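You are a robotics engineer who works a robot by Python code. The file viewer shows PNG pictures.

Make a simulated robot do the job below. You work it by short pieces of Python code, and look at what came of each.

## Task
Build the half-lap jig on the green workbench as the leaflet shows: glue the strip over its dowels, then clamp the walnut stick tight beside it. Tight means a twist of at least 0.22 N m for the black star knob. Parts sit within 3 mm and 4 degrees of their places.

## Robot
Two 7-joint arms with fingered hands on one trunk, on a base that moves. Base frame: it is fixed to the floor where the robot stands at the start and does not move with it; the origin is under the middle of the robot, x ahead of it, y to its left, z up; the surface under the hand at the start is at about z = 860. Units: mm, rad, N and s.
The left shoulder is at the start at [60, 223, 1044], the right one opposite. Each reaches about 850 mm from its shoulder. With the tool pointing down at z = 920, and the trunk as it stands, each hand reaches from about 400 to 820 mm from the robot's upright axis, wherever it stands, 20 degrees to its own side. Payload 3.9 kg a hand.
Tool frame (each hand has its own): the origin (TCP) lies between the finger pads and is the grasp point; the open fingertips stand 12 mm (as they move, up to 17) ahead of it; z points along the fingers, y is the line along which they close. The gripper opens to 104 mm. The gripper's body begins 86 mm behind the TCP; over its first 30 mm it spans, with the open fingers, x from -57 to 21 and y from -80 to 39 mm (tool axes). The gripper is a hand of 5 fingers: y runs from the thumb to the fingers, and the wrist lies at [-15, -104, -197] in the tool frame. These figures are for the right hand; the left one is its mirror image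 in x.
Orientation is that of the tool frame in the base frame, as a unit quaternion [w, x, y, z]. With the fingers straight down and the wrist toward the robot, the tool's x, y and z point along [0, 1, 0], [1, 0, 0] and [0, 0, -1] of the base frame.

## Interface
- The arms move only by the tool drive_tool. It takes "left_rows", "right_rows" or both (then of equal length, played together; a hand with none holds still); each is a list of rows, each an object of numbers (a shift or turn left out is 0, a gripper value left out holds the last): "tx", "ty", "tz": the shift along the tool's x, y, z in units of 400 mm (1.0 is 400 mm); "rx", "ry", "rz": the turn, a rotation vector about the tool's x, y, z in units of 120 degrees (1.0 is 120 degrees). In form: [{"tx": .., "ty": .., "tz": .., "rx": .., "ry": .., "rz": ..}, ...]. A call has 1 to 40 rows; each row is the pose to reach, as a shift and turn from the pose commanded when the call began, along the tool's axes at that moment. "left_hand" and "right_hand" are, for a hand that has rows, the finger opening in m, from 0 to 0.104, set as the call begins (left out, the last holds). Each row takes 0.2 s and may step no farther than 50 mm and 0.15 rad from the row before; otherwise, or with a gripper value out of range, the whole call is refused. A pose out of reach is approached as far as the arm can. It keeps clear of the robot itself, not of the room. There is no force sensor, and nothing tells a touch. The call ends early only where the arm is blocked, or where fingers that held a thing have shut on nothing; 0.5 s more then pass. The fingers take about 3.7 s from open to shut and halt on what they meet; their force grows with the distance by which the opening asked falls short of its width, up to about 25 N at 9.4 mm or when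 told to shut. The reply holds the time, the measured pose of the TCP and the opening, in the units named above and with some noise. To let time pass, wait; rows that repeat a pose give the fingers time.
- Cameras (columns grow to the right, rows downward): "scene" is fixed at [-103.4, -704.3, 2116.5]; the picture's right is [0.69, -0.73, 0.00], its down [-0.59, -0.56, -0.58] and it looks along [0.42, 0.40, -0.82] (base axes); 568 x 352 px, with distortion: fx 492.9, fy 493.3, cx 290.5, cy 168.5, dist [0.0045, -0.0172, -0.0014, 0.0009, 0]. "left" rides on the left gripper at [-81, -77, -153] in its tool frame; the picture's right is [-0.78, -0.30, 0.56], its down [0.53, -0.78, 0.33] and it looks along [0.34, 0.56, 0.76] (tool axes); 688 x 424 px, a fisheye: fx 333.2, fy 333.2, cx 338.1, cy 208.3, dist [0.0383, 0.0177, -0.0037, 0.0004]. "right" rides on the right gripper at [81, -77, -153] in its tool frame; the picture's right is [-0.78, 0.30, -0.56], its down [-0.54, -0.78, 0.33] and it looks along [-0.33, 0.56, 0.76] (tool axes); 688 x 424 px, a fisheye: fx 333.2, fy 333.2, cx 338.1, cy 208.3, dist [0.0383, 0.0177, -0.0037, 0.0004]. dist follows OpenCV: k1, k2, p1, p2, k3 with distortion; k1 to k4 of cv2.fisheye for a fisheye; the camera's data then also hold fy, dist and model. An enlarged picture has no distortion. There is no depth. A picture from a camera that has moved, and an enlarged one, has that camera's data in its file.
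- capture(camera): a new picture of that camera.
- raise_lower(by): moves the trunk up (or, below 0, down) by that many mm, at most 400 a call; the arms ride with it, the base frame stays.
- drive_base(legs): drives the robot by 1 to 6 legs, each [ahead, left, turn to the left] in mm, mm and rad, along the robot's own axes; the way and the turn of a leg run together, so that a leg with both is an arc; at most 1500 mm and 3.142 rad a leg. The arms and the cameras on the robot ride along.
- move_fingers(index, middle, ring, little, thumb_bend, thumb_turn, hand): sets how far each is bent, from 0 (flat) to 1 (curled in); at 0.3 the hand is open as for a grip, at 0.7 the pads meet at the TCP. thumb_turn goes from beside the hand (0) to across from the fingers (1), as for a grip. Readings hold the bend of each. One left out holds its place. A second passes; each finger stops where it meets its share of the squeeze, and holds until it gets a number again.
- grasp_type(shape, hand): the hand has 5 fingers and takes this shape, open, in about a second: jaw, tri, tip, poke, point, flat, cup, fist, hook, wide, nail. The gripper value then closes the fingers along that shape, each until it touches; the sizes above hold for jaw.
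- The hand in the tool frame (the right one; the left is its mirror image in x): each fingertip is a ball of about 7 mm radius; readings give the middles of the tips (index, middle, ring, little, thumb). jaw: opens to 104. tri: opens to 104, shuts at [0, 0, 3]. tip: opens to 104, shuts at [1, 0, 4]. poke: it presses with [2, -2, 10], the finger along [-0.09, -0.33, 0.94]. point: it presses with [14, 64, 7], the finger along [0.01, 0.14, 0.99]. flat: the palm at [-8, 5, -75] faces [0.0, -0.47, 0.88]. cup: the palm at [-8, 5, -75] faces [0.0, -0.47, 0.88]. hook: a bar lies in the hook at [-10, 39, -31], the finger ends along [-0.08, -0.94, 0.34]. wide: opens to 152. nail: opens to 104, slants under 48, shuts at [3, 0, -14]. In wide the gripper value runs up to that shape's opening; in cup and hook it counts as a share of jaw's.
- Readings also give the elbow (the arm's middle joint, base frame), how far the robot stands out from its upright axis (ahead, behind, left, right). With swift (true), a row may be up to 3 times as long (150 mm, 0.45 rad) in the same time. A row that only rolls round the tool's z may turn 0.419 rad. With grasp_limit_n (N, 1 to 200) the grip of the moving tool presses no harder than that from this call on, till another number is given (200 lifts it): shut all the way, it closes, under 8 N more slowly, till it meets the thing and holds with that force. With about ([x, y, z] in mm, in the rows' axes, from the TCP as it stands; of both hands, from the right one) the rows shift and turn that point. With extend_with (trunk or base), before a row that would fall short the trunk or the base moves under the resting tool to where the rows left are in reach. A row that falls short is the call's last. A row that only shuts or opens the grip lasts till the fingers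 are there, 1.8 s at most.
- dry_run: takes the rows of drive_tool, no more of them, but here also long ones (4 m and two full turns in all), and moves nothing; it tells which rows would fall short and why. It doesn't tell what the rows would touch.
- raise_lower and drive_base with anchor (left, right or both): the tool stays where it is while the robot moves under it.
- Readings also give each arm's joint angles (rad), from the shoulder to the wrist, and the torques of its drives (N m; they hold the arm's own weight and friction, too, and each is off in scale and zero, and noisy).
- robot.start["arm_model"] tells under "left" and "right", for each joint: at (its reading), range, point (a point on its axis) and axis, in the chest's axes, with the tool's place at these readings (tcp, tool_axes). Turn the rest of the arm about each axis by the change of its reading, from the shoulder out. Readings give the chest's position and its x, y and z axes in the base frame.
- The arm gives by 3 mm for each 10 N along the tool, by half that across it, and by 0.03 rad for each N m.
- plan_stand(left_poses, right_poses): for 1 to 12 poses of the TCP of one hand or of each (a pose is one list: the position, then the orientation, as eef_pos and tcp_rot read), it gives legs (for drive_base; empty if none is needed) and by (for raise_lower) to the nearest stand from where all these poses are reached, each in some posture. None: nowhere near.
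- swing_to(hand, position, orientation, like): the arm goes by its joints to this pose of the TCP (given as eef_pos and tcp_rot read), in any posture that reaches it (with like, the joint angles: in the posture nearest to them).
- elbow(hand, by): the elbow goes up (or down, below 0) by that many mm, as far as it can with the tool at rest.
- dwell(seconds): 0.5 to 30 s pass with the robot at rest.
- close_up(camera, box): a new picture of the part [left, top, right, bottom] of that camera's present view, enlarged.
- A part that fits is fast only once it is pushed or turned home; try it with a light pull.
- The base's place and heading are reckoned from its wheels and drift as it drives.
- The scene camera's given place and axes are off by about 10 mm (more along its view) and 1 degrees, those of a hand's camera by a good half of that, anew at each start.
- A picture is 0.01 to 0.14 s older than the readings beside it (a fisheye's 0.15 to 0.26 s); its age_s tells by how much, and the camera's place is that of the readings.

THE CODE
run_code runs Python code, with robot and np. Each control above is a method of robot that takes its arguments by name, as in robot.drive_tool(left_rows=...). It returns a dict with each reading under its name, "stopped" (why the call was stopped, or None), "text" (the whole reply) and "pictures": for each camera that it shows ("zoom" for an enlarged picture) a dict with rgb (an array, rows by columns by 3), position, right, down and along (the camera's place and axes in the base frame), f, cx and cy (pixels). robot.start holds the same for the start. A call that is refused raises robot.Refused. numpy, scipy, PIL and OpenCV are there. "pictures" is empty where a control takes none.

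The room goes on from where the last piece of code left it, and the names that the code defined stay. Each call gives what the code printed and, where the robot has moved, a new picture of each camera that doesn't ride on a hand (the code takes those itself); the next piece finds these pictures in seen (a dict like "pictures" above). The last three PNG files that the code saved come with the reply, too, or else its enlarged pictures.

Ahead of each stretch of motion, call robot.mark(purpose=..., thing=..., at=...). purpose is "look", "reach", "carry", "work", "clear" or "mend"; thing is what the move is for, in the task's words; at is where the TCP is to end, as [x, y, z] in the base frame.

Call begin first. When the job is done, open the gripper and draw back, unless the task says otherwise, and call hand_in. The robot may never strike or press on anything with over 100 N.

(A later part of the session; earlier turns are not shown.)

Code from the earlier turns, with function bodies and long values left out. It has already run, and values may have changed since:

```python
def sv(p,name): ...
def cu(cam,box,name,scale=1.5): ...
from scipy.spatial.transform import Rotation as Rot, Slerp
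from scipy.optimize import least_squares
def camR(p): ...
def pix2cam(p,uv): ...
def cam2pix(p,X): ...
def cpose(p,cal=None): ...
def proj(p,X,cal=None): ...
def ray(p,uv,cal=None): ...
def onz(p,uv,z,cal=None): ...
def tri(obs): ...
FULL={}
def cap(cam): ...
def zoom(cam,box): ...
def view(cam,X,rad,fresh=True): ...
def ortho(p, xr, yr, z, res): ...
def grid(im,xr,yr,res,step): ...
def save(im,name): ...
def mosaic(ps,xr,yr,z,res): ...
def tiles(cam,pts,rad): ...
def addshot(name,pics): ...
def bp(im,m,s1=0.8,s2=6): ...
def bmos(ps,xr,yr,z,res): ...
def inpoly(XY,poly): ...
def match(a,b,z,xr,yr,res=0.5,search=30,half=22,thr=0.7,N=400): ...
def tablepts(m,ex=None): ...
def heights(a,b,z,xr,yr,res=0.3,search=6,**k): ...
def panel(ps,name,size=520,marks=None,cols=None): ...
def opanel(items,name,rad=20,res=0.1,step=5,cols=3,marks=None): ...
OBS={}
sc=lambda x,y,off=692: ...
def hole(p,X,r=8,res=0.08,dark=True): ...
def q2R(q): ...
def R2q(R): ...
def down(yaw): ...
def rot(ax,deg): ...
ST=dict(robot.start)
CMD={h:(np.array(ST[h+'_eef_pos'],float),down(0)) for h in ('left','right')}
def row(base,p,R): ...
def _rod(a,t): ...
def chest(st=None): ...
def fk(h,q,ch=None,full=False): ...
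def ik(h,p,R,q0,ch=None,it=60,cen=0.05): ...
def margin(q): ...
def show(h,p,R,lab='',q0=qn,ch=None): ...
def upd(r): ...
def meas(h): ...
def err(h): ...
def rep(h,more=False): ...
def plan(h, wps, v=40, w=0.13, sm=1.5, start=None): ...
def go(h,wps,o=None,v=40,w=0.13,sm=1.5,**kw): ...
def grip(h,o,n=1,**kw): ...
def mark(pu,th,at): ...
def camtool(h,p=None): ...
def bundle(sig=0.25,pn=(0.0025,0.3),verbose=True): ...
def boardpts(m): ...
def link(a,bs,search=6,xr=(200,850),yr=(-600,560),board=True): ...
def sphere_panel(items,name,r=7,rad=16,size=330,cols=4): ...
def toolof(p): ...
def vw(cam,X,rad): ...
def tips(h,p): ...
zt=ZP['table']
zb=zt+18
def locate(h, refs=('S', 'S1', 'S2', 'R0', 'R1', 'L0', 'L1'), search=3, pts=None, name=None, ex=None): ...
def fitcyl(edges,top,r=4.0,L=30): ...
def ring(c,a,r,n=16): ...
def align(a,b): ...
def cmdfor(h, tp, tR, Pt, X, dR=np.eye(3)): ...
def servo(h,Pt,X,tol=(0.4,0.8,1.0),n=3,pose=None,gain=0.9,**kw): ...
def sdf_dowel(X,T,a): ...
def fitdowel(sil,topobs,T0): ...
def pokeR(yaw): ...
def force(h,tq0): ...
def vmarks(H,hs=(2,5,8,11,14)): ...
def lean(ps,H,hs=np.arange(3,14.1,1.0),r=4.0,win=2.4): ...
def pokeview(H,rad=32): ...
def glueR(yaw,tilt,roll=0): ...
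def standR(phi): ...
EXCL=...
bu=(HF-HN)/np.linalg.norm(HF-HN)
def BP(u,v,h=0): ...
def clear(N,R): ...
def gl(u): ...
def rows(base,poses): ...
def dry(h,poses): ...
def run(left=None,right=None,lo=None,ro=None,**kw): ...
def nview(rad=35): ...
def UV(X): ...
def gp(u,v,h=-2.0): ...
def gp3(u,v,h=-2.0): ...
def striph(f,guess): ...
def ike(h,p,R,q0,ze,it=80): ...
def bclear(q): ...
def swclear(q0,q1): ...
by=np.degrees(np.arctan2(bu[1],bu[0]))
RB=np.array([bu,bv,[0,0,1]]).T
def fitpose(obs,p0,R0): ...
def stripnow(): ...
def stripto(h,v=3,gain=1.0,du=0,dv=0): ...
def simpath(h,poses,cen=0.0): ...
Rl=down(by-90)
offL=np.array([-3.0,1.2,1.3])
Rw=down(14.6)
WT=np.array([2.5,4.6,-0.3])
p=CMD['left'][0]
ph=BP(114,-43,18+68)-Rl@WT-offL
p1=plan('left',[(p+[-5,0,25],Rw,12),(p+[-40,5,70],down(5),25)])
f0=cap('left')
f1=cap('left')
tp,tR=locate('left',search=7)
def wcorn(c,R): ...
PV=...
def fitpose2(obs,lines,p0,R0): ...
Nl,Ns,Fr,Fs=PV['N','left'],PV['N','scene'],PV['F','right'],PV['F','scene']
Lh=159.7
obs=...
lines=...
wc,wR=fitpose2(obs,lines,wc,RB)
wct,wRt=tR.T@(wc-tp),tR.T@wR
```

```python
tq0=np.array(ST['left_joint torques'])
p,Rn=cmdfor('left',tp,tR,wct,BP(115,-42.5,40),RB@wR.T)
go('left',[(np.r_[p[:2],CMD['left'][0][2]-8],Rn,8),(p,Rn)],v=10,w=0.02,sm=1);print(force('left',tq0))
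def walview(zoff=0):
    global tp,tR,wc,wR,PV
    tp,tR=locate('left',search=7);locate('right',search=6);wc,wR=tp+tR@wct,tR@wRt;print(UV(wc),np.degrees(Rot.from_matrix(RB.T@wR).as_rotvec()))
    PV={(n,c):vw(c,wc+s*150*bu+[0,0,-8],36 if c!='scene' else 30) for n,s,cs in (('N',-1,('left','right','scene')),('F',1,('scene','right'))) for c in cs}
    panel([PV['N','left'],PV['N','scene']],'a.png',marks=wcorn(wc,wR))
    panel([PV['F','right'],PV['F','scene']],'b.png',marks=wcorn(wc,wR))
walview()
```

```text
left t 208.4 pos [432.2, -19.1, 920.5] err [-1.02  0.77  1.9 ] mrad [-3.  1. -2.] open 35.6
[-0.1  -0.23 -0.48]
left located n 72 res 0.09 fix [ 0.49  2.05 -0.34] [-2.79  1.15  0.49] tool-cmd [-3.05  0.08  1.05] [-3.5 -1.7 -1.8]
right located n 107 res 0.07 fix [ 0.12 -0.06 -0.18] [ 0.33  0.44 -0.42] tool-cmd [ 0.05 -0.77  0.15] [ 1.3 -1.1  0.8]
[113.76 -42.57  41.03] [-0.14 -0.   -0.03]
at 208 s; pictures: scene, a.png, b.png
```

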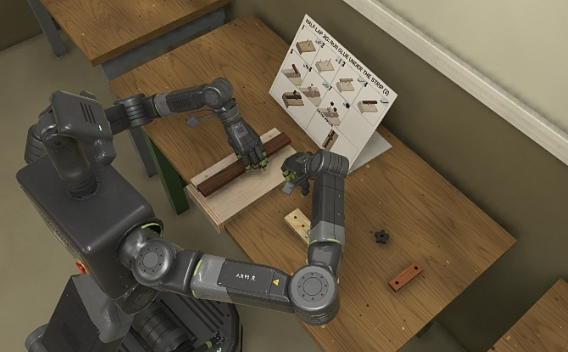

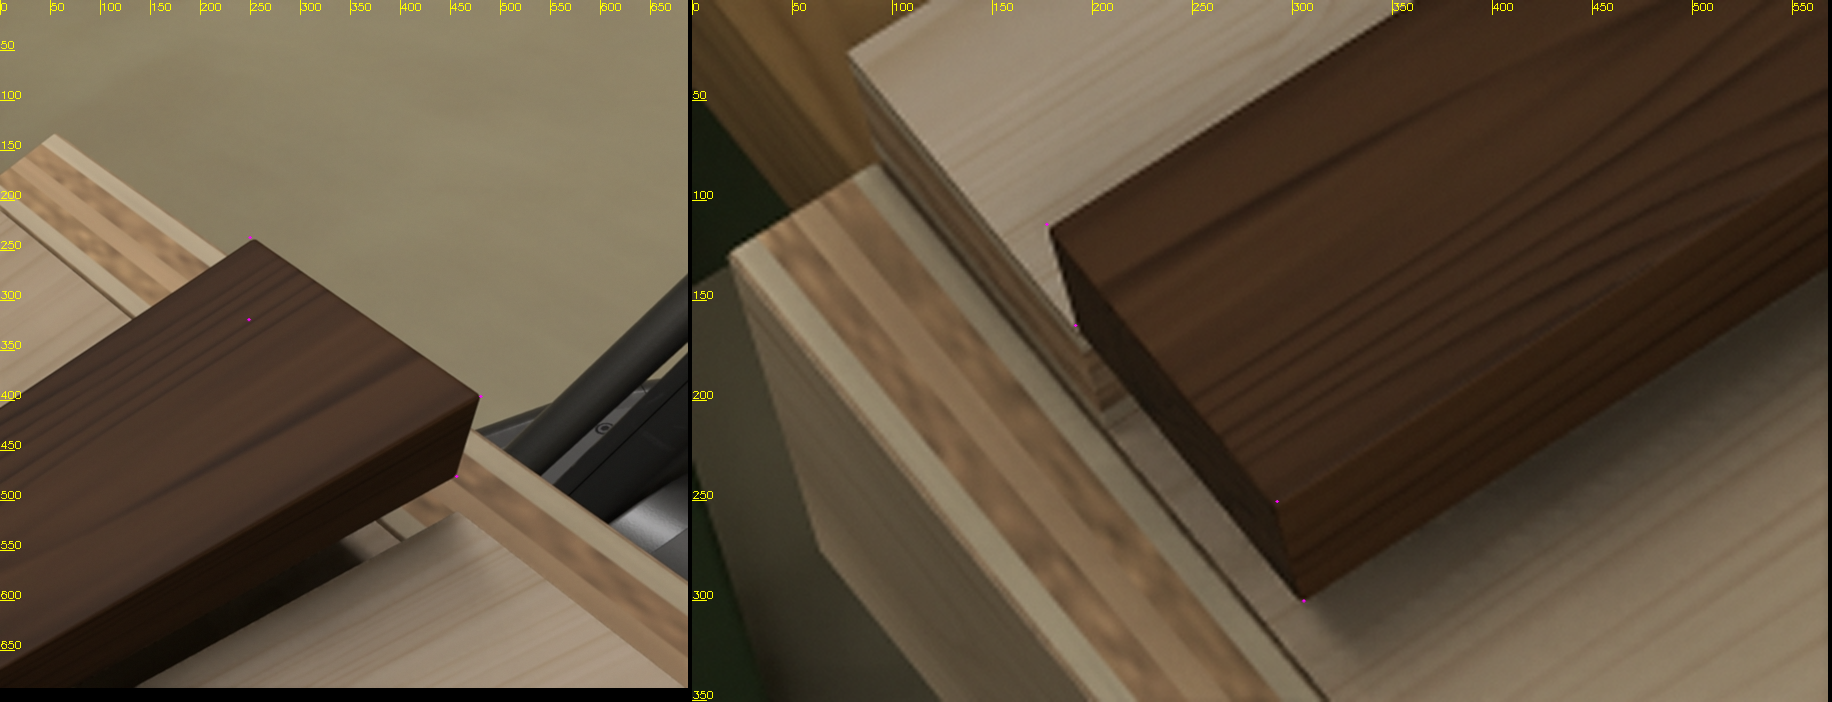

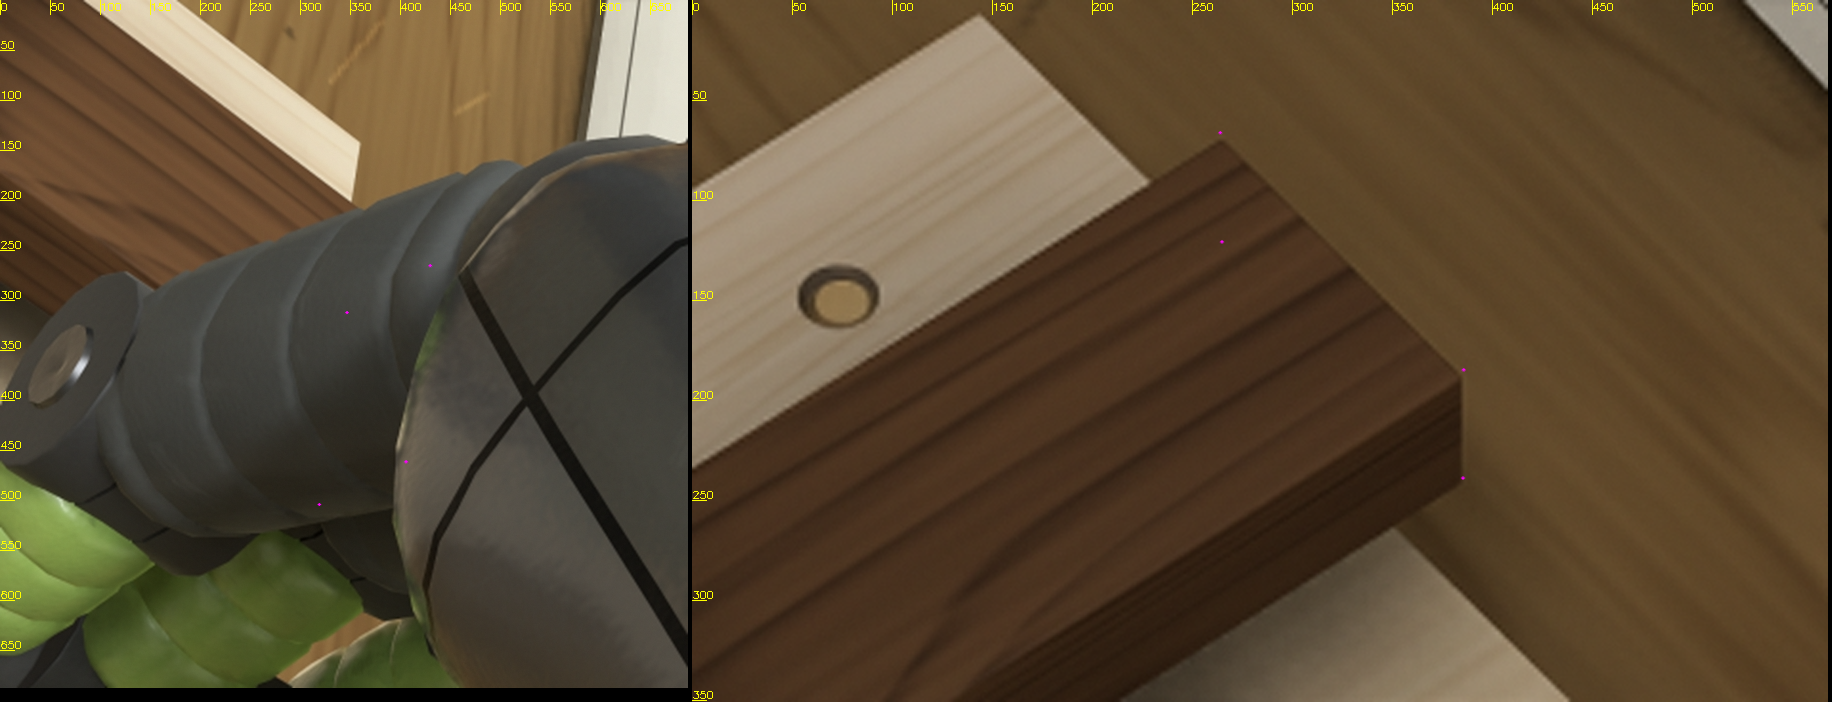

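```python
p,Rn=cmdfor('left',tp,tR,wct,BP(115,-42.7,33));p2,_=cmdfor('left',tp,tR,wct,BP(115,-41.3,28.2))
go('left',[(p,Rn),(p2,Rn)],v=3,sm=1);print(force('left',tq0))
tp,tR=locate('left',search=7);wc,wR=tp+tR@wct,tR@wRt;print(UV(wc))
if abs(UV(wc)[0]-115)<2 and UV(wc)[2]<32:
    mark('clear','walnut stick',CMD['left'][0]+[0,0,10])
    upd(robot.move_fingers(hand='left',index=0.42,middle=0.42,thumb_bend=0.5));rep('left',True)
    locate('left',search=7)
c0=BP(115,-41,18)
opanel([(vw('scene',BP(-35,-25,18),35),BP(-35,-25,18)),(vw('scene',BP(265,-25,18),35),BP(265,-25,18)),(vw('left',BP(-35,-25,18),45),BP(-35,-25,18))],'a.png',rad=42,res=0.17,step=100,marks=[c0+RB@[a,b,0] for a in (-160,160) for b in (-20,20)])
```

```text
left t 209.8 pos [433.4, -18.3, 910.9] err [-1.22  0.47  5.13] mrad [-3. -1. -2.] open 35.6
[-0.43  1.63 -5.41]
left located n 72 res 0.09 fix [0.95 0.1  1.81] [-1.52  0.47 -1.03] tool-cmd [-2.73 -1.09  4.6 ] [-4.1 -2.8 -1.2]
[115.47 -42.42  31.75]
left t 211.1 pos [433.1, -17.8, 906.7] err [-1.52  0.97  0.93] mrad [-1. -2. -0.] open 80.4
  q [1.025, 0.337, -0.892, 1.676, 1.381, -1.459, -0.627] tq [13.13, -0.82, 6.63, 3.48, 0.39, 0.79, 0.01] 
  tips [[-9.4, 43.3, 7.4], [13.3, 40.7, 9.0], [27.7, 64.0, -0.9], [43.2, 58.1, -19.8], [-1.0, -50.8, 0.5]] bend [0.39, 0.42, 0.27, 0.28, 0.38, 0.98] chest [-12.2, 0.0, 1153.1] base [-0.8, -2.0, -0.002]
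left located n 82 res 0.09 fix [1.04 0.37 0.63] [-0.21 -0.6  -0.37] tool-cmd [-2.13  0.73  0.33] [ 0.7 -1.3 -1.4]
at 211 s; pictures: scene, a.png
```

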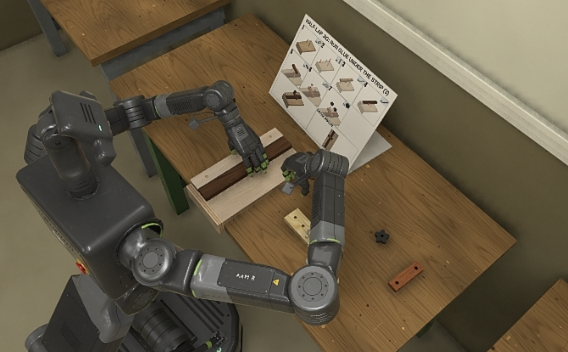

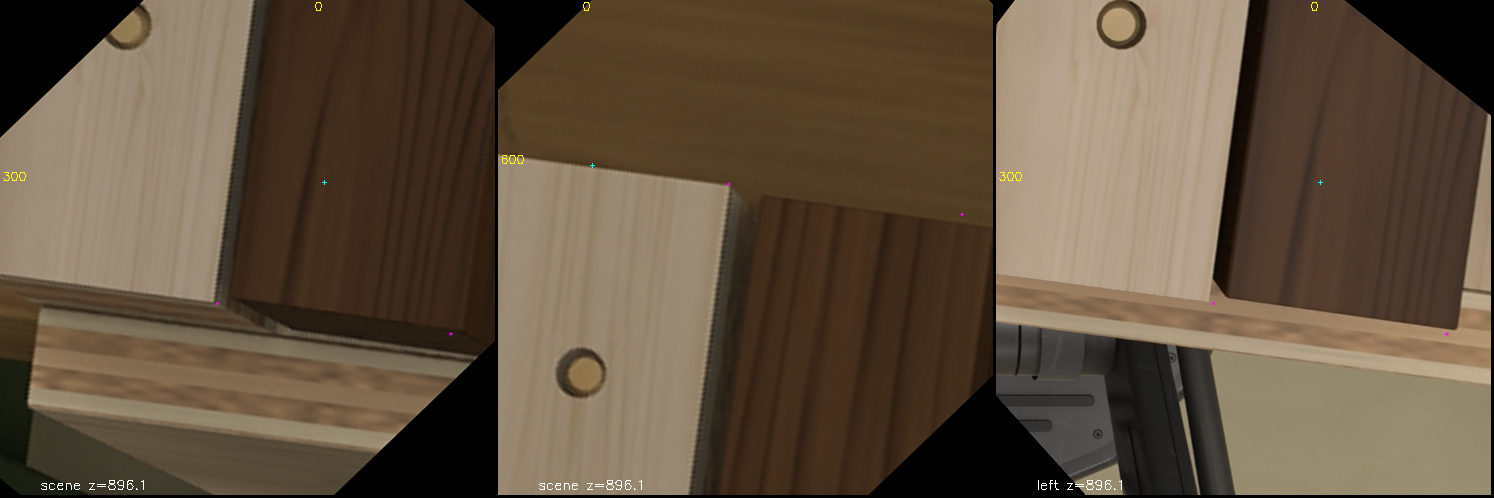

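```python
off=np.array([-2.3,0.6,0.8])
mark('work','walnut stick',BP(88,-22,14))
go('left',[(BP(98,-34,31)-off,Rl),(BP(88,-22,31)-off,Rl)],v=8,sm=1,o=104,grasp_limit_n=10);rep('left',True)
if ST['left_opening']>100:
    go('left',[(BP(88,-21,14)-off,Rl)],v=9,sm=1)
    if abs(err('left')[0][2])<3:
        grip('left',0,1);rep('left',True)
locate('left',search=7)
def walcheck(name='a.png'):
    opanel([(vw('scene',BP(-35,-25,18),35),BP(-35,-25,18)),(vw('scene',BP(265,-25,18),35),BP(265,-25,18))],name,rad=42,res=0.17,step=100,marks=[c0+RB@[a,b,0] for a in (-160,160) for b in (-20,20)]+[BP(0,0,18),BP(240,0,18)])
walcheck()
```

```text
left t 212.5 pos [412.6, 1.0, 909.2] err [-0.93  1.64  0.94] mrad [ 2. -2.  1.] open 98.8
left t 212.5 pos [412.6, 1.0, 909.2] err [-0.93  1.64  0.94] mrad [ 2. -2.  1.] open 98.8
  q [1.007, 0.387, -0.883, 1.763, 1.407, -1.497, -0.581] tq [13.03, -0.94, 6.55, 3.13, 0.42, 0.63, 0.0] 
  tips [[-5.8, 57.8, 3.2], [11.8, 58.8, 3.9], [27.6, 60.3, 0.2], [42.7, 56.4, -19.1], [0.2, -58.2, 2.1]] bend [0.3, 0.3, 0.3, 0.31, 0.33, 0.97] chest [-12.3, 0.1, 1153.1] base [-0.8, -2.0, -0.002]
left located n 82 res 0.09 fix [ 1.88 -0.92  0.2 ] [ 0.54 -1.26 -0.21] tool-cmd [-1.71 -1.77  1.77] [ 0.8 -3.3  0.3]
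at 213 s; pictures: scene, a.png
```

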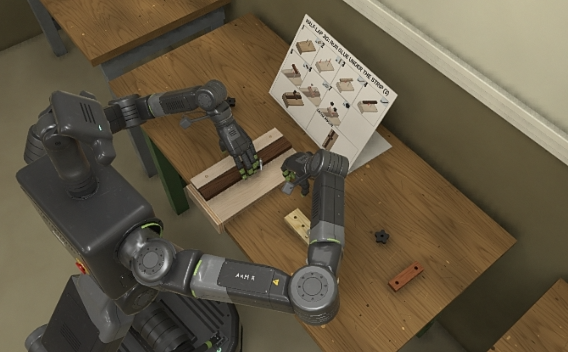

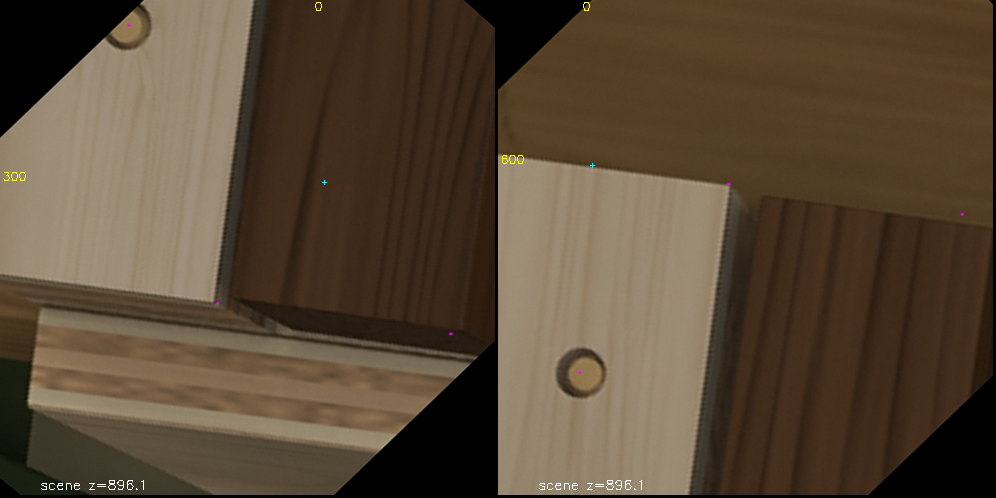

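```python
off=np.array([-2.0,-0.8,1.2])
go('left',[(BP(88,-21,14)-off,Rl)],v=9,sm=1)
if abs(err('left')[0][2])<3:
    grip('left',0,1);rep('left',True)
locate('left',search=7);walcheck()
```

```text
left t 213.4 pos [412.0, 2.5, 892.0] err [-1.36  0.75  1.14] mrad [ 2. -2.  1.] open 98.8
left t 218.6 pos [411.4, 3.2, 892.3] err [-1.96  1.45  1.44] mrad [ 4. -2. -1.] open 79.5
left t 218.6 pos [411.4, 3.2, 892.3] err [-1.96  1.45  1.44] mrad [ 4. -2. -1.] open 79.5
  q [0.977, 0.398, -0.894, 1.754, 1.389, -1.475, -0.614] tq [13.03, -2.29, 6.35, 3.67, 0.75, 1.2, 0.14] 
  tips [[-6.4, 49.9, 4.8], [10.4, 48.1, 3.8], [28.5, 48.4, -0.4], [42.4, 46.5, -13.5], [0.1, -43.6, 3.2]] bend [0.36, 0.39, 0.39, 0.4, 0.43, 0.99] chest [-12.2, -1.2, 1153.8] base [-0.8, -2.0, -0.002]
left located n 80 res 0.10 fix [0.62 1.84 1.26] [-0.58 -0.16 -0.26] tool-cmd [-2.05  1.05  0.89] [ 2.6 -2.  -2.4]
at 225 s; pictures: scene, a.png
```

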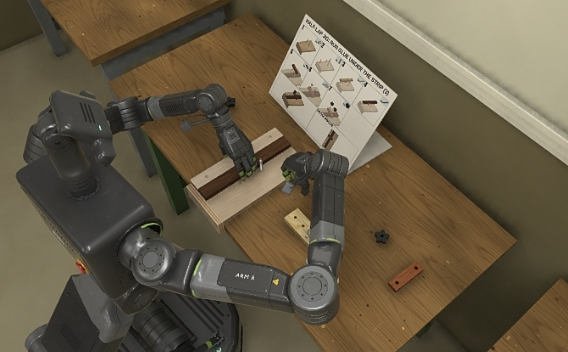

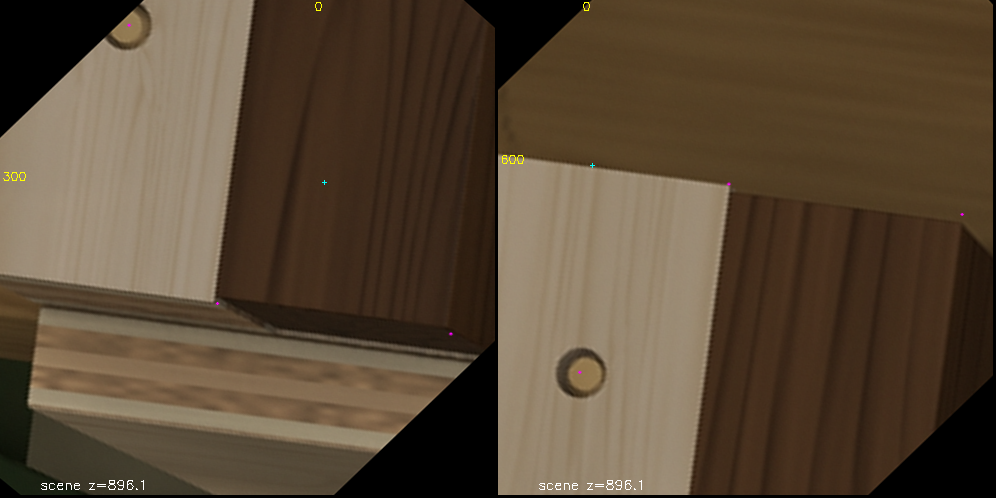

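```python
def barholes(z,cam='scene',g=None):
    out=[]
    for X in (g or [(524,-586),(456,-574)]):
        X=np.array([X[0],X[1],z]);p=vw(cam,X,25);h=hole(p,X,r=9.5);out.append((h[0],p));print(cam,h)
    return out
bs_=barholes(zt+16);bA,bB=bs_[0][0],bs_[1][0]
bd=(bA-bB)/np.linalg.norm(bA-bB);Rbar=down(np.degrees(np.arctan2(bd[1],bd[0]))+90);pB=np.r_[(bA+bB)[:2]/2,zt+12.5]
pL=np.array([565,200,985.]);RL=down(-94)
mark('clear','walnut stick',pL)
run(left=[CMD['left']]*2,lo=100)
p=CMD['left'][0]
upd(robot.grasp_type(shape='tri',hand='right'))
pl=plan('left',[(p+[0,0,30],Rl,15),(p+[5,40,80],Rl,30),(pL,RL)])
pr=plan('right',[(pB+[0,25,110],Rbar),(pB+[0,0,26],Rbar,25)])
d=dry('right',[pr[4],pr[8],pr[-1],(pB,Rbar)]);print(d)
if simpath('right',pr)>25 and d.startswith('every'):
    mark('reach','clamp bar',pB)
    run(left=pl,right=pr,lo=60,ro=44);rep('right',True);print(ST['right_elbow'])
    EXCL.append([(430,-550),(425,-595),(540,-612),(548,-565)]);EXCL.append([(290,-430),(290,-490),(380,-490),(380,-400),(330,-400)])
    tp,tR=locate('right',refs=('S','S3','R0'),search=7)
    br_=barholes(zt+16,'right',[bB]);bs_=barholes(zt+16)
    print(tri([(br_[0][1],proj(br_[0][1],br_[0][0])[0]),(bs_[1][1],proj(bs_[1][1],bB)[0])]))
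    save(FULL['right']['rgb'],'a.png')
```

```text
scene (array([ 528.2 , -585.04,  876.06]), np.float64(9.94), 0.05)
scene (array([ 459.28, -573.01,  876.06]), np.float64(9.91), 0.03)
right hand would fall short: row 3, 4 (row 3: the arm is stretched; short by 59.0 mm and 0.0 rad; the last pose is in reach with the trunk moved by -100.0 mm; with extend_with the robot looks for a place from which the rows are in reach)
elbow z 1119.0 end [ 268. -443. 1119.] m 0.00 {'hand': 92, 'wrist': 135, 'fore': 64, 'upper': 69, 'cam': 122, 'elbow': 43}
at 231 s; pictures: scene, 1583_zoom.png, 1584_zoom.png
```

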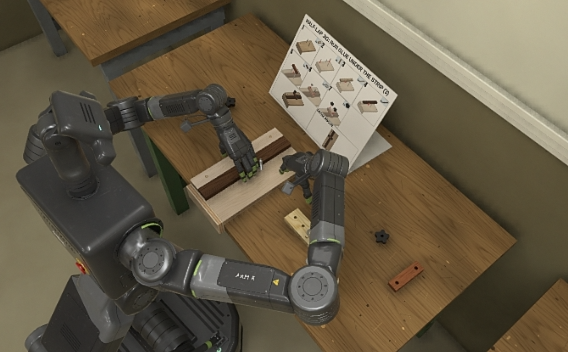

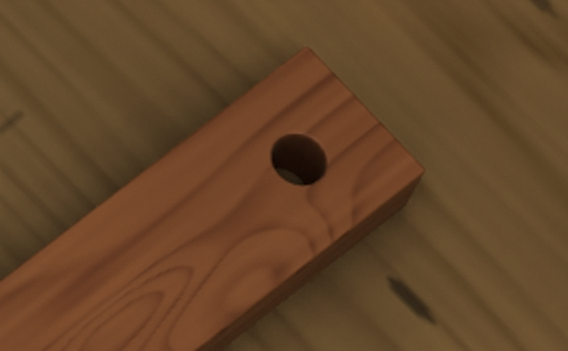

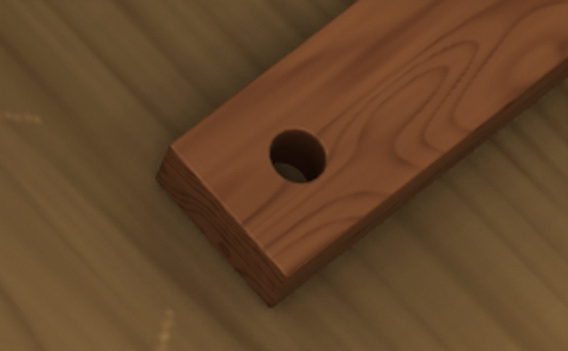

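```python
yb=np.degrees(np.arctan2(bd[1],bd[0]))
for nm,R_,via in (('-100',down(yb-90),down(-10)),('tilt15',down(yb+90)@rot([0,1,0],-15),None),('tilt22',down(yb+90)@rot([0,1,0],-22),None)):
    wp=([(np.array([480,-400,1030]),via)] if via is not None else [])+[(pB+[0,25,110],R_),(pB+[0,0,26],R_,25)]
    pr=plan('right',wp);print(nm,len(pr),(R_@[-15,-104,-197]).round(),dry('right',wp+[(pB,R_)]));simpath('right',pr+[(pB,R_)])
save(np.zeros((8,8,3)),'a.png')
```

```text
-100 29 [  3. 105. 197.] every row is in reach
elbow z 1166.0 end [ 210. -495. 1166.] m 0.50 {'hand': 67, 'wrist': 113, 'fore': 71, 'upper': 141, 'cam': 162, 'elbow': 121}
tilt15 14 [-54. -96. 194.] every row is in reach
elbow z 1124.0 end [ 199. -501. 1124.] m 0.37 {'hand': 92, 'wrist': 123, 'fore': 99, 'upper': 119, 'cam': 103, 'elbow': 106}
tilt22 14 [-77. -92. 188.] every row is in reach
elbow z 1131.0 end [ 163. -521. 1131.] m 0.33 {'hand': 93, 'wrist': 116, 'fore': 117, 'upper': 154, 'cam': 92, 'elbow': 146}
at 231 s; pictures: scene, a.png
```

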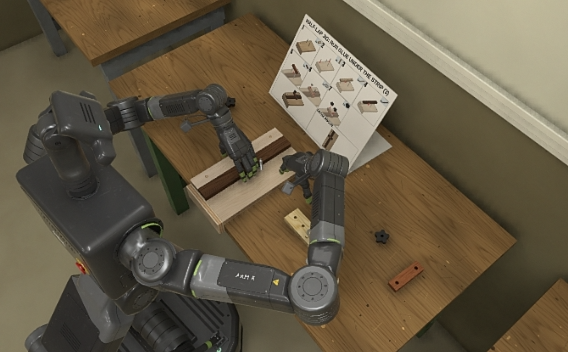

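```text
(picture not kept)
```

```python
for tl in (11,13,15):
    TILT=rot([0,1,0],-tl);Rbar=down(yb+90)@TILT;Rput=down(by)@TILT
    wp=[(pB+[-10,25,100],Rbar),(pB+[0,0,26],Rbar,25)]
    d=dry('right',wp+[(pB,Rbar),(pB+[-5,20,100],Rbar),(BP(150,-35,100),Rput),(BP(150,-35,30),Rput)]);print(tl,d)
    if d.startswith('every'): break
pr=plan('right',wp)
if simpath('right',pr)>25 and d.startswith('every'):
    mark('reach','clamp bar',pB)
    run(left=pl,right=pr,lo=60,ro=44);rep('right',True);print(ST['right_elbow'])
    EXCL.append([(430,-550),(425,-595),(540,-612),(548,-565)]);EXCL.append([(290,-430),(290,-490),(380,-490),(380,-400),(330,-400)])
    tp,tR=locate('right',refs=('S','S3','R0'),search=7)
    br_=barholes(zt+16,'right',[bB])
    print(tri([(br_[0][1],proj(br_[0][1],br_[0][0])[0]),(bs_[1][1],proj(bs_[1][1],bB)[0])]))
    save(FULL['right']['rgb'],'a.png')
```

```text
11 every row is in reach
elbow z 1132.0 end [ 221. -487. 1132.] m 0.34 {'hand': 87, 'wrist': 119, 'fore': 97, 'upper': 107, 'cam': 102, 'elbow': 85}
right t 234.7 pos [492.5, -579.8, 900.0] err [-1.24 -0.77  1.44] mrad [ 5.  3. -2.] open 44.1
  q [1.534, 1.004, -1.703, 0.393, 2.403, -1.595, -2.114] tq [18.01, 1.43, 4.28, -0.99, 0.68, -0.16, 0.05] 
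  tips [[8.6, 28.8, 4.3], [-9.2, 29.4, 3.5], [-25.4, -6.6, -55.2], [-36.5, -8.5, -62.1], [-0.2, -30.2, 3.2]] bend [0.53, 0.53, 0.95, 0.96, 0.52, 1.0] chest [-12.0, -2.0, 1154.5] base [-0.8, -2.0, -0.002]
[215.9, -489.3, 1134.7]
right located n 109 res 0.08 fix [-0.38  0.08 -0.24] [-0.4  -0.22  0.53] tool-cmd [-0.13 -1.54  1.25] [ 5.1  0.6 -0.1]
right (array([ 459.26, -573.  ,  876.06]), np.float64(9.81), 0.03)
(array([ 459.27, -573.01,  876.07]), [0.01, 0.01])
at 235 s; pictures: scene, a.png
```

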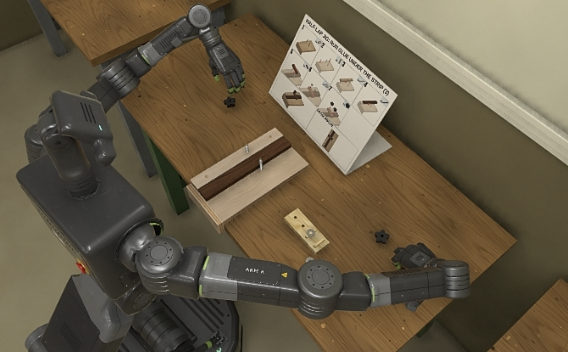

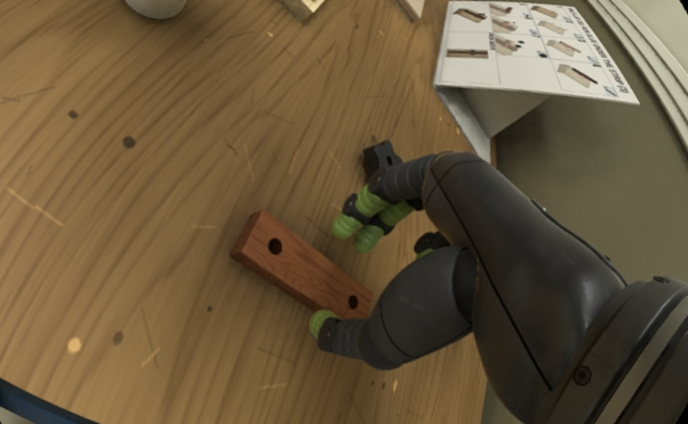

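```python
off=tp-CMD['right'][0];pB[2]=zt+13
go('right',[(pB-off*0.8,Rbar)],v=12,sm=1,o=40)
grip('right',0,1,grasp_limit_n=12);rep('right',True)
tp,tR=locate('right',refs=('S','S3','R0'),search=7)
if 18<ST['right_opening']<30:
    ph=BP(150,-35,52+7+13)
    pr=plan('right',[(pB+[-3,3,30],Rbar,12),(pB+[-10,50,110],Rbar),(ph+[0,-40,25],Rput),(ph,Rput,15)])
    if simpath('right',pr)>25:
        mark('carry','clamp bar',BP(150,-35,31))
        run(right=pr);rep('right',True);print(ST['right_elbow'])
        tp,tR=locate('right',search=7);locate('left',search=7)
        Xc=tp+[0,0,-10]
        pa,pb,pc=vw('right',Xc,62),vw('left',Xc,55),vw('scene',Xc,50)
        mk=[BP(150,0,52),BP(150,-70,52),BP(150,0,75),BP(150,-70,75)]
        panel([pa,pb],'a.png',marks=mk);panel([pc],'b.png',marks=mk)
```

```text
right t 235.9 pos [493.7, -578.0, 874.2] err [-0.15 -0.2   2.14] mrad [ 9.  0. -1.] open 38.4
right t 237.5 pos [494.1, -575.8, 873.6] err [0.25 2.   1.54] mrad [11.  2. -1.] open 23.8
right t 237.5 pos [494.1, -575.8, 873.6] err [0.25 2.   1.54] mrad [11.  2. -1.] open 23.8
  q [1.463, 0.977, -1.669, 0.356, 2.419, -1.573, -2.15] tq [14.93, 2.98, 2.59, -1.24, -0.15, 0.26, -0.11] 
  tips [[8.6, 19.7, 3.6], [-8.0, 20.1, 4.1], [-25.6, -7.1, -60.5], [-35.7, -7.5, -66.3], [-0.2, -19.9, 2.9]] bend [0.6, 0.6, 0.98, 0.99, 0.61, 1.0] chest [-12.2, -1.6, 1154.5] base [-0.8, -2.0, -0.002]
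right located n 86 res 0.08 fix [ 1.64  0.44 -0.03] [ 0.68 -0.65  0.43] tool-cmd [0.01 1.26 2.33] [10.4 -0.7 -0.6]
elbow z 1118.0 end [ 345. -281. 1206.] m 0.38 {'hand': 85, 'wrist': 108, 'fore': 82, 'upper': 93, 'cam': 89, 'elbow': 74}
right t 242.9 pos [469.4, -22.3, 950.9] err [-1.64 -1.37  0.84] mrad [2. 2. 3.] open 23.1
  q [1.794, 0.248, -1.759, 1.836, 1.07, -1.646, 1.66] tq [20.27, 0.47, 8.79, -0.97, -0.84, -0.28, -0.02] 
  tips [[8.6, 19.7, 3.6], [-8.0, 20.1, 4.1], [-25.6, -3.4, -65.3], [-37.4, -5.7, -70.7], [1.1, -20.3, 3.5]] bend [0.6, 0.6, 1.0, 1.0, 0.61, 1.0] chest [-10.8, 1.1, 1153.5] base [-0.8, -2.0, -0.002]
[345.6, -280.6, 1200.4]
right located n 152 res 0.10 fix [-0.05  1.96 -0.55] [-0.31  1.28 -0.41] tool-cmd [-1.1   0.18  1.49] [-1.7  1.4  3.8]
left located n 289 res 0.11 fix [0.91 1.24 0.14] [-0.26  1.01  0.4 ] tool-cmd [-3.19  1.75 -0.72] [ 0.2 -1.8 -4. ]
at 243 s; pictures: scene, a.png, b.png
```

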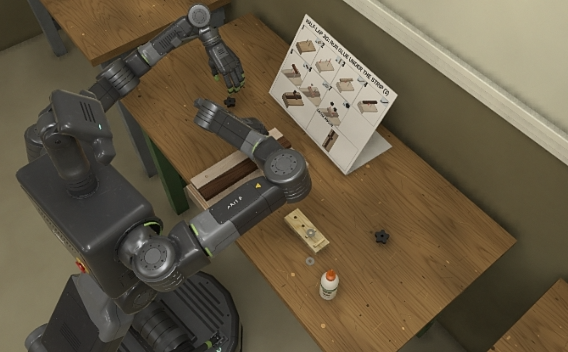

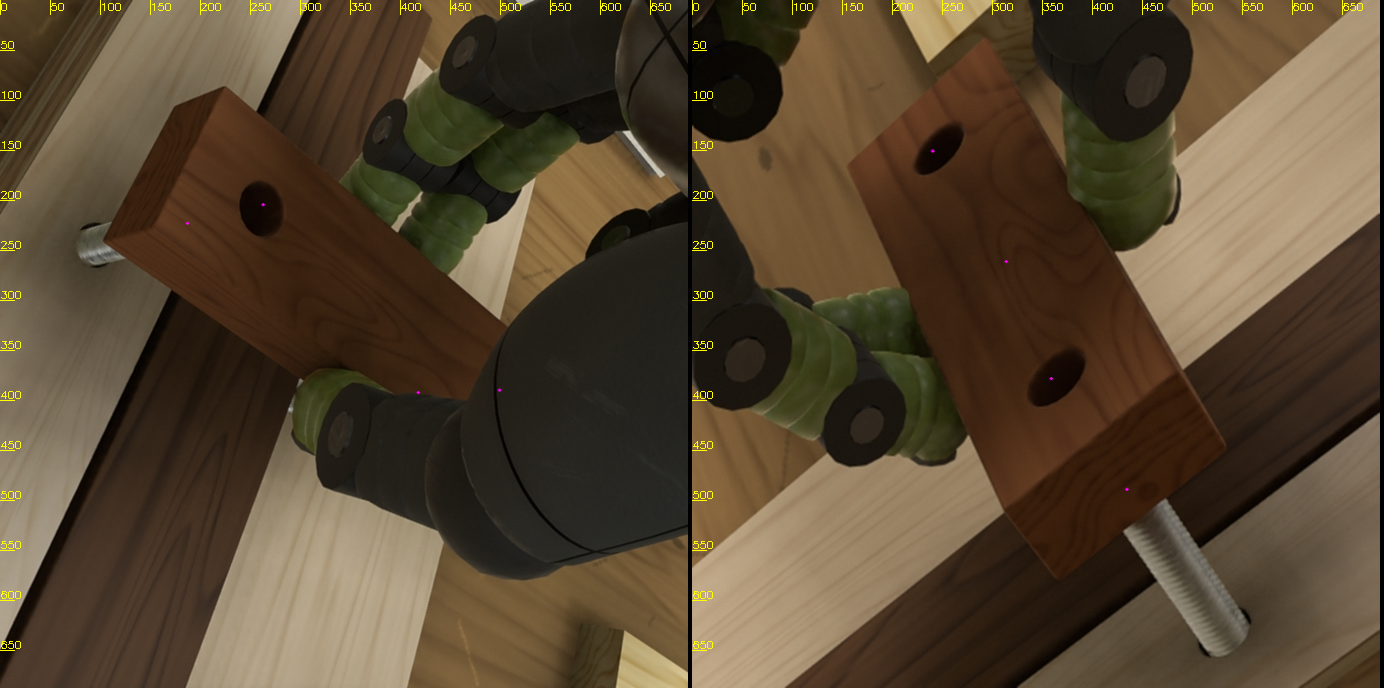

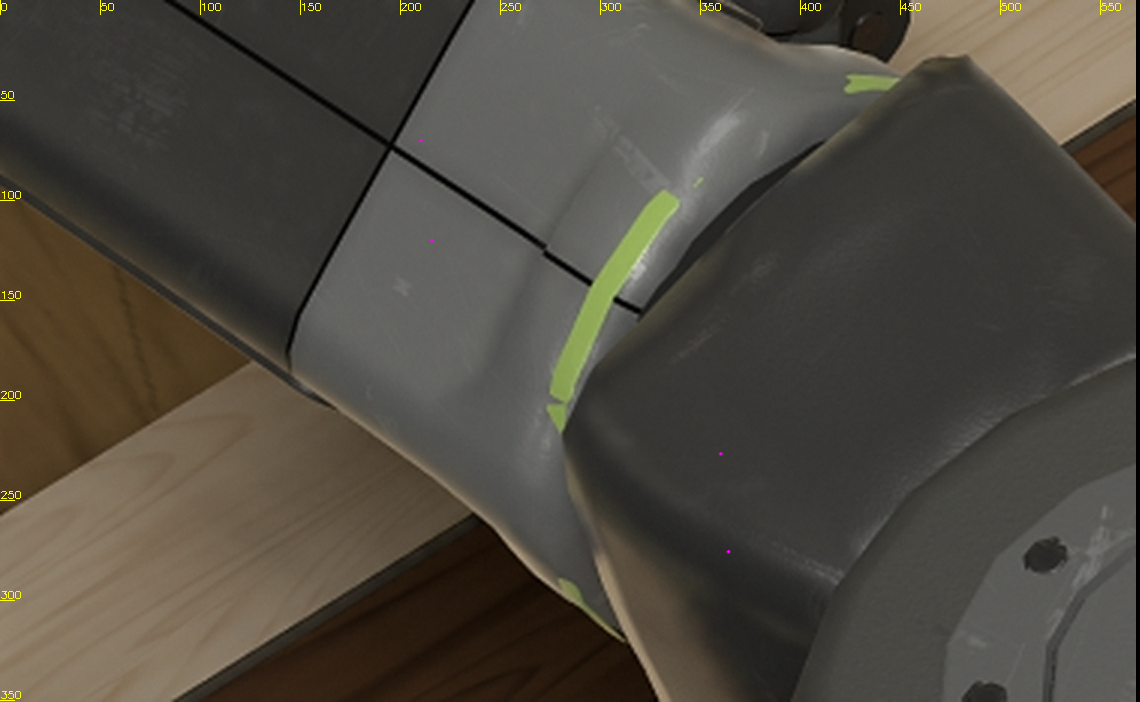

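```python
print(np.linalg.norm(tri([(pa,(225,85)),(pb,(311,511))])[0]-tri([(pa,(152,226)),(pb,(492,372))])[0]),UV(tri([(pa,(225,85)),(pb,(311,511))])[0]),UV(tri([(pa,(261.5,208)),(pb,(364.5,377))])[0]))
hw,en=14,17
obs=[(pa,(261.5,208),(0,0,0)),(pb,(364.5,377),(0,0,0)),(pb,(247,148.5),(0,-70,0)),(pa,(225,85),(hw,en,0)),(pb,(311,511),(hw,en,0)),(pa,(152,226),(-hw,en,0)),(pb,(492,372),(-hw,en,0)),(pa,(175,106),(hw,en,-16)),(pb,(367,580),(hw,en,-16)),(pa,(103,241),(-hw,en,-16)),(pb,(534,446),(-hw,en,-16)),(pb,(155,165),(hw,-70-en,0)),(pb,(296,37),(-hw,-70-en,0))]
cp_,cR_=fitpose2(obs,[],BP(150,0,75),RB);print(UV(cp_),np.degrees(Rot.from_matrix(RB.T@cR_).as_rotvec()))
cpt,cRt=tR.T@(cp_-tp),tR.T@cR_;Mt=cpt+cRt@[0,-35,-16]
tq0=np.array(ST['right_joint torques'])
p,Rn=cmdfor('right',tp,tR,Mt,BP(150,-35,53.5),RB@cR_.T)
go('right',[(p,Rn)],v=3,w=0.02,sm=1)
tp,tR=locate('right',search=7)
e1=UV(tp+tR@(cpt+cRt@[0,0,-16]))-[150,0,52];e2=UV(tp+tR@(cpt+cRt@[0,-70,-16]))-[150,-70,52];print(e1,e2)
if max(np.hypot(*e1[:2]),np.hypot(*e2[:2]))<2.2:
    p,Rn=cmdfor('right',tp,tR,Mt,BP(150,-35,52.5));p=0.7*p+0.3*np.r_[CMD['right'][0][:2],p[2]]
    go('right',[(p,Rn,2),(p+[0,0,-9],Rn)],v=3,sm=1);print(force('right',tq0))
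    tp,tR=locate('right',search=7)
locate('left',search=7)
mk=[tp+tR@(cpt+cRt@[0,v_,0]) for v_ in (0,-70)]
panel([vw('right',tp,62),vw('left',tp,55)],'a.png',marks=mk)
```

```text
30.1205993034963 [164.57  16.17  74.03] [149.39  -0.27  74.51]
res [0.27 0.27 0.17 0.66 1.25 0.37 1.56 0.69 0.57 0.9  1.42 0.72 1.19] []
[149.27  -0.47  74.57] [ 0.38 -0.68 -0.16]
right t 243.7 pos [470.6, -21.5, 946.3] err [-1.31 -0.92  1.07] mrad [-4. -4.  1.] open 23.1
right located n 112 res 0.13 fix [ 0.13  1.31 -0.86] [ 0.28 -0.21  0.03] tool-cmd [-1.   -0.49  1.24] [-4.1 -3.4  0.8]
[ 0.37 -0.67  1.19] [ 0.16 -0.67  1.32]
right t 245.0 pos [472.4, -19.7, 936.9] err [0.61 0.39 1.43] mrad [-4. -4.  1.] open 23.1
[ 0.1   0.08 -0.38]
right located n 110 res 0.10 fix [ 1.96  0.93 -1.16] [-0.84 -0.62  0.86] tool-cmd [-1.35 -0.14  1.46] [-3.9 -4.5  0.1]
left located n 253 res 0.10 fix [0.86 1.38 0.06] [-0.28  0.88  0.35] tool-cmd [-3.19  1.71 -0.75] [ 0.1 -1.8 -4.1]
at 245 s; pictures: scene, a.png
```

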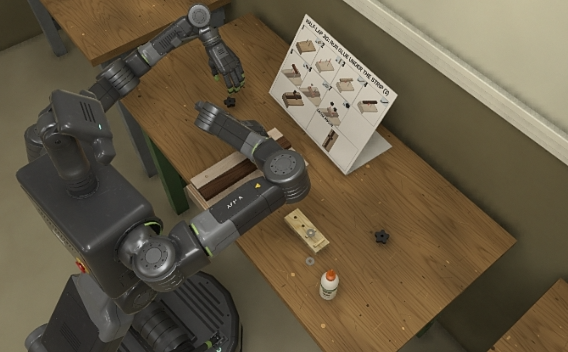

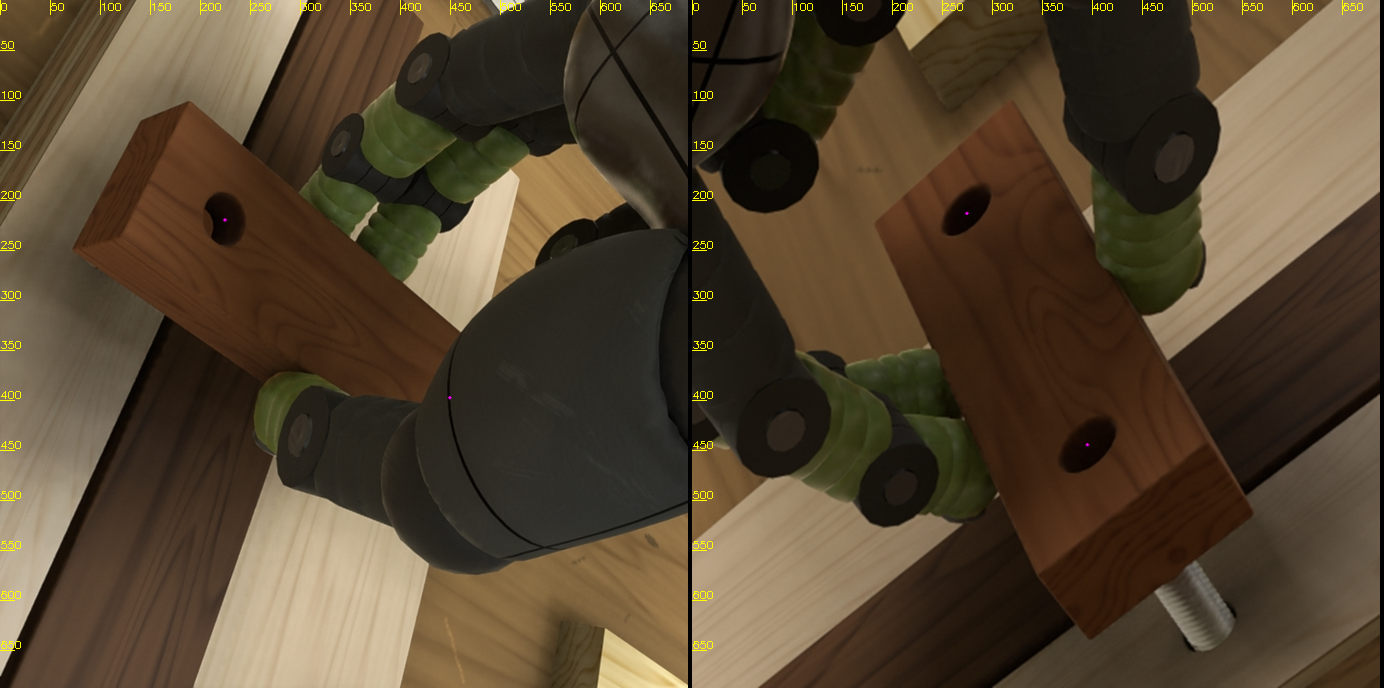

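```python
p=CMD['right'][0];hb=UV(tp+tR@Mt)[2]
go('right',[(p+[0,0,-(hb-21)],None,8),(p+[0,0,-(hb-17.3)],None)],v=3,sm=1);print(force('right',tq0))
tp,tR=locate('right',search=7);print(UV(tp+tR@Mt))
if UV(tp+tR@Mt)[2]<20:
    mark('clear','clamp bar',CMD['right'][0]+[0,0,50])
    grip('right',42,1)
    W1=tri(OBS['w1'])[0];print(W1);Rw1=down(82);pw1=np.r_[W1[:2],888.8]-Rw1@[0.4,0.8,0]
    p=CMD['right'][0]
    pr=plan('right',[(p+[0,0,45],None,18),(p+[-10,-50,85],down(15)),(pw1+[8,25,70],Rw1),(pw1+[0,0,18],Rw1,20)])
    if simpath('right',pr+[(pw1,Rw1)])>20:
        mark('reach','first washer',pw1)
        run(right=pr,ro=34);rep('right',True);print(ST['right_elbow'])
        tp,tR=locate('right',search=7)
        pa=vw('right',W1,30);pb=vw('scene',BP(150,-35,34),45)
        panel([pa,pb],'a.png',marks=ring(np.r_[W1[:2],886],[0,0,1],12)+[BP(150,0,52),BP(150,-70,52)])
```

```text
right t 246.7 pos [471.9, -19.0, 911.8] err [0.11 1.09 2.74] mrad [-3. -9. -2.] open 24.7
[ 0.4   0.05 -4.43]
right located n 99 res 0.13 fix [0.25 2.09 0.41] [-1.09  0.94  1.89] tool-cmd [-0.25 -0.16  2.04] [-2.8 -7.7  0.5]
[150.83 -34.75  17.89]
right t 248.3 pos [470.9, -18.9, 911.3] err [-0.89  1.19  2.24] mrad [1. 0. 3.] open 41.8
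[ 406.83 -313.17  887.79]
elbow z 1144.0 end [ 131. -530. 1144.] m 0.74 {'hand': 73, 'wrist': 66, 'fore': 48, 'upper': 143, 'cam': 58, 'elbow': 128}
right t 253.5 pos [409.2, -312.3, 906.2] err [ 2.09  1.72 -0.6 ] mrad [ 0.  6. -0.] open 33.9
  q [1.569, 1.306, -1.648, 1.765, 2.115, -1.117, -1.14] tq [13.55, 1.04, 9.74, 0.3, 0.48, 0.52, 0.01] 
  tips [[8.0, 24.2, 4.4], [-8.1, 23.8, 4.7], [-25.6, -6.6, -55.5], [-35.9, -7.4, -62.0], [-0.1, -25.6, 3.3]] bend [0.56, 0.57, 0.95, 0.96, 0.57, 1.0] chest [-12.1, -1.7, 1154.1] base [-0.8, -2.0, -0.002]
[131.5, -534.5, 1145.5]
right located n 55 res 0.08 fix [ 1.34  0.96 -1.09] [ 0.88 -0.51 -0.55] tool-cmd [ 2.25 -0.33  0.78] [ 1.5  2.8 -1.9]
at 254 s; pictures: scene, a.png
```

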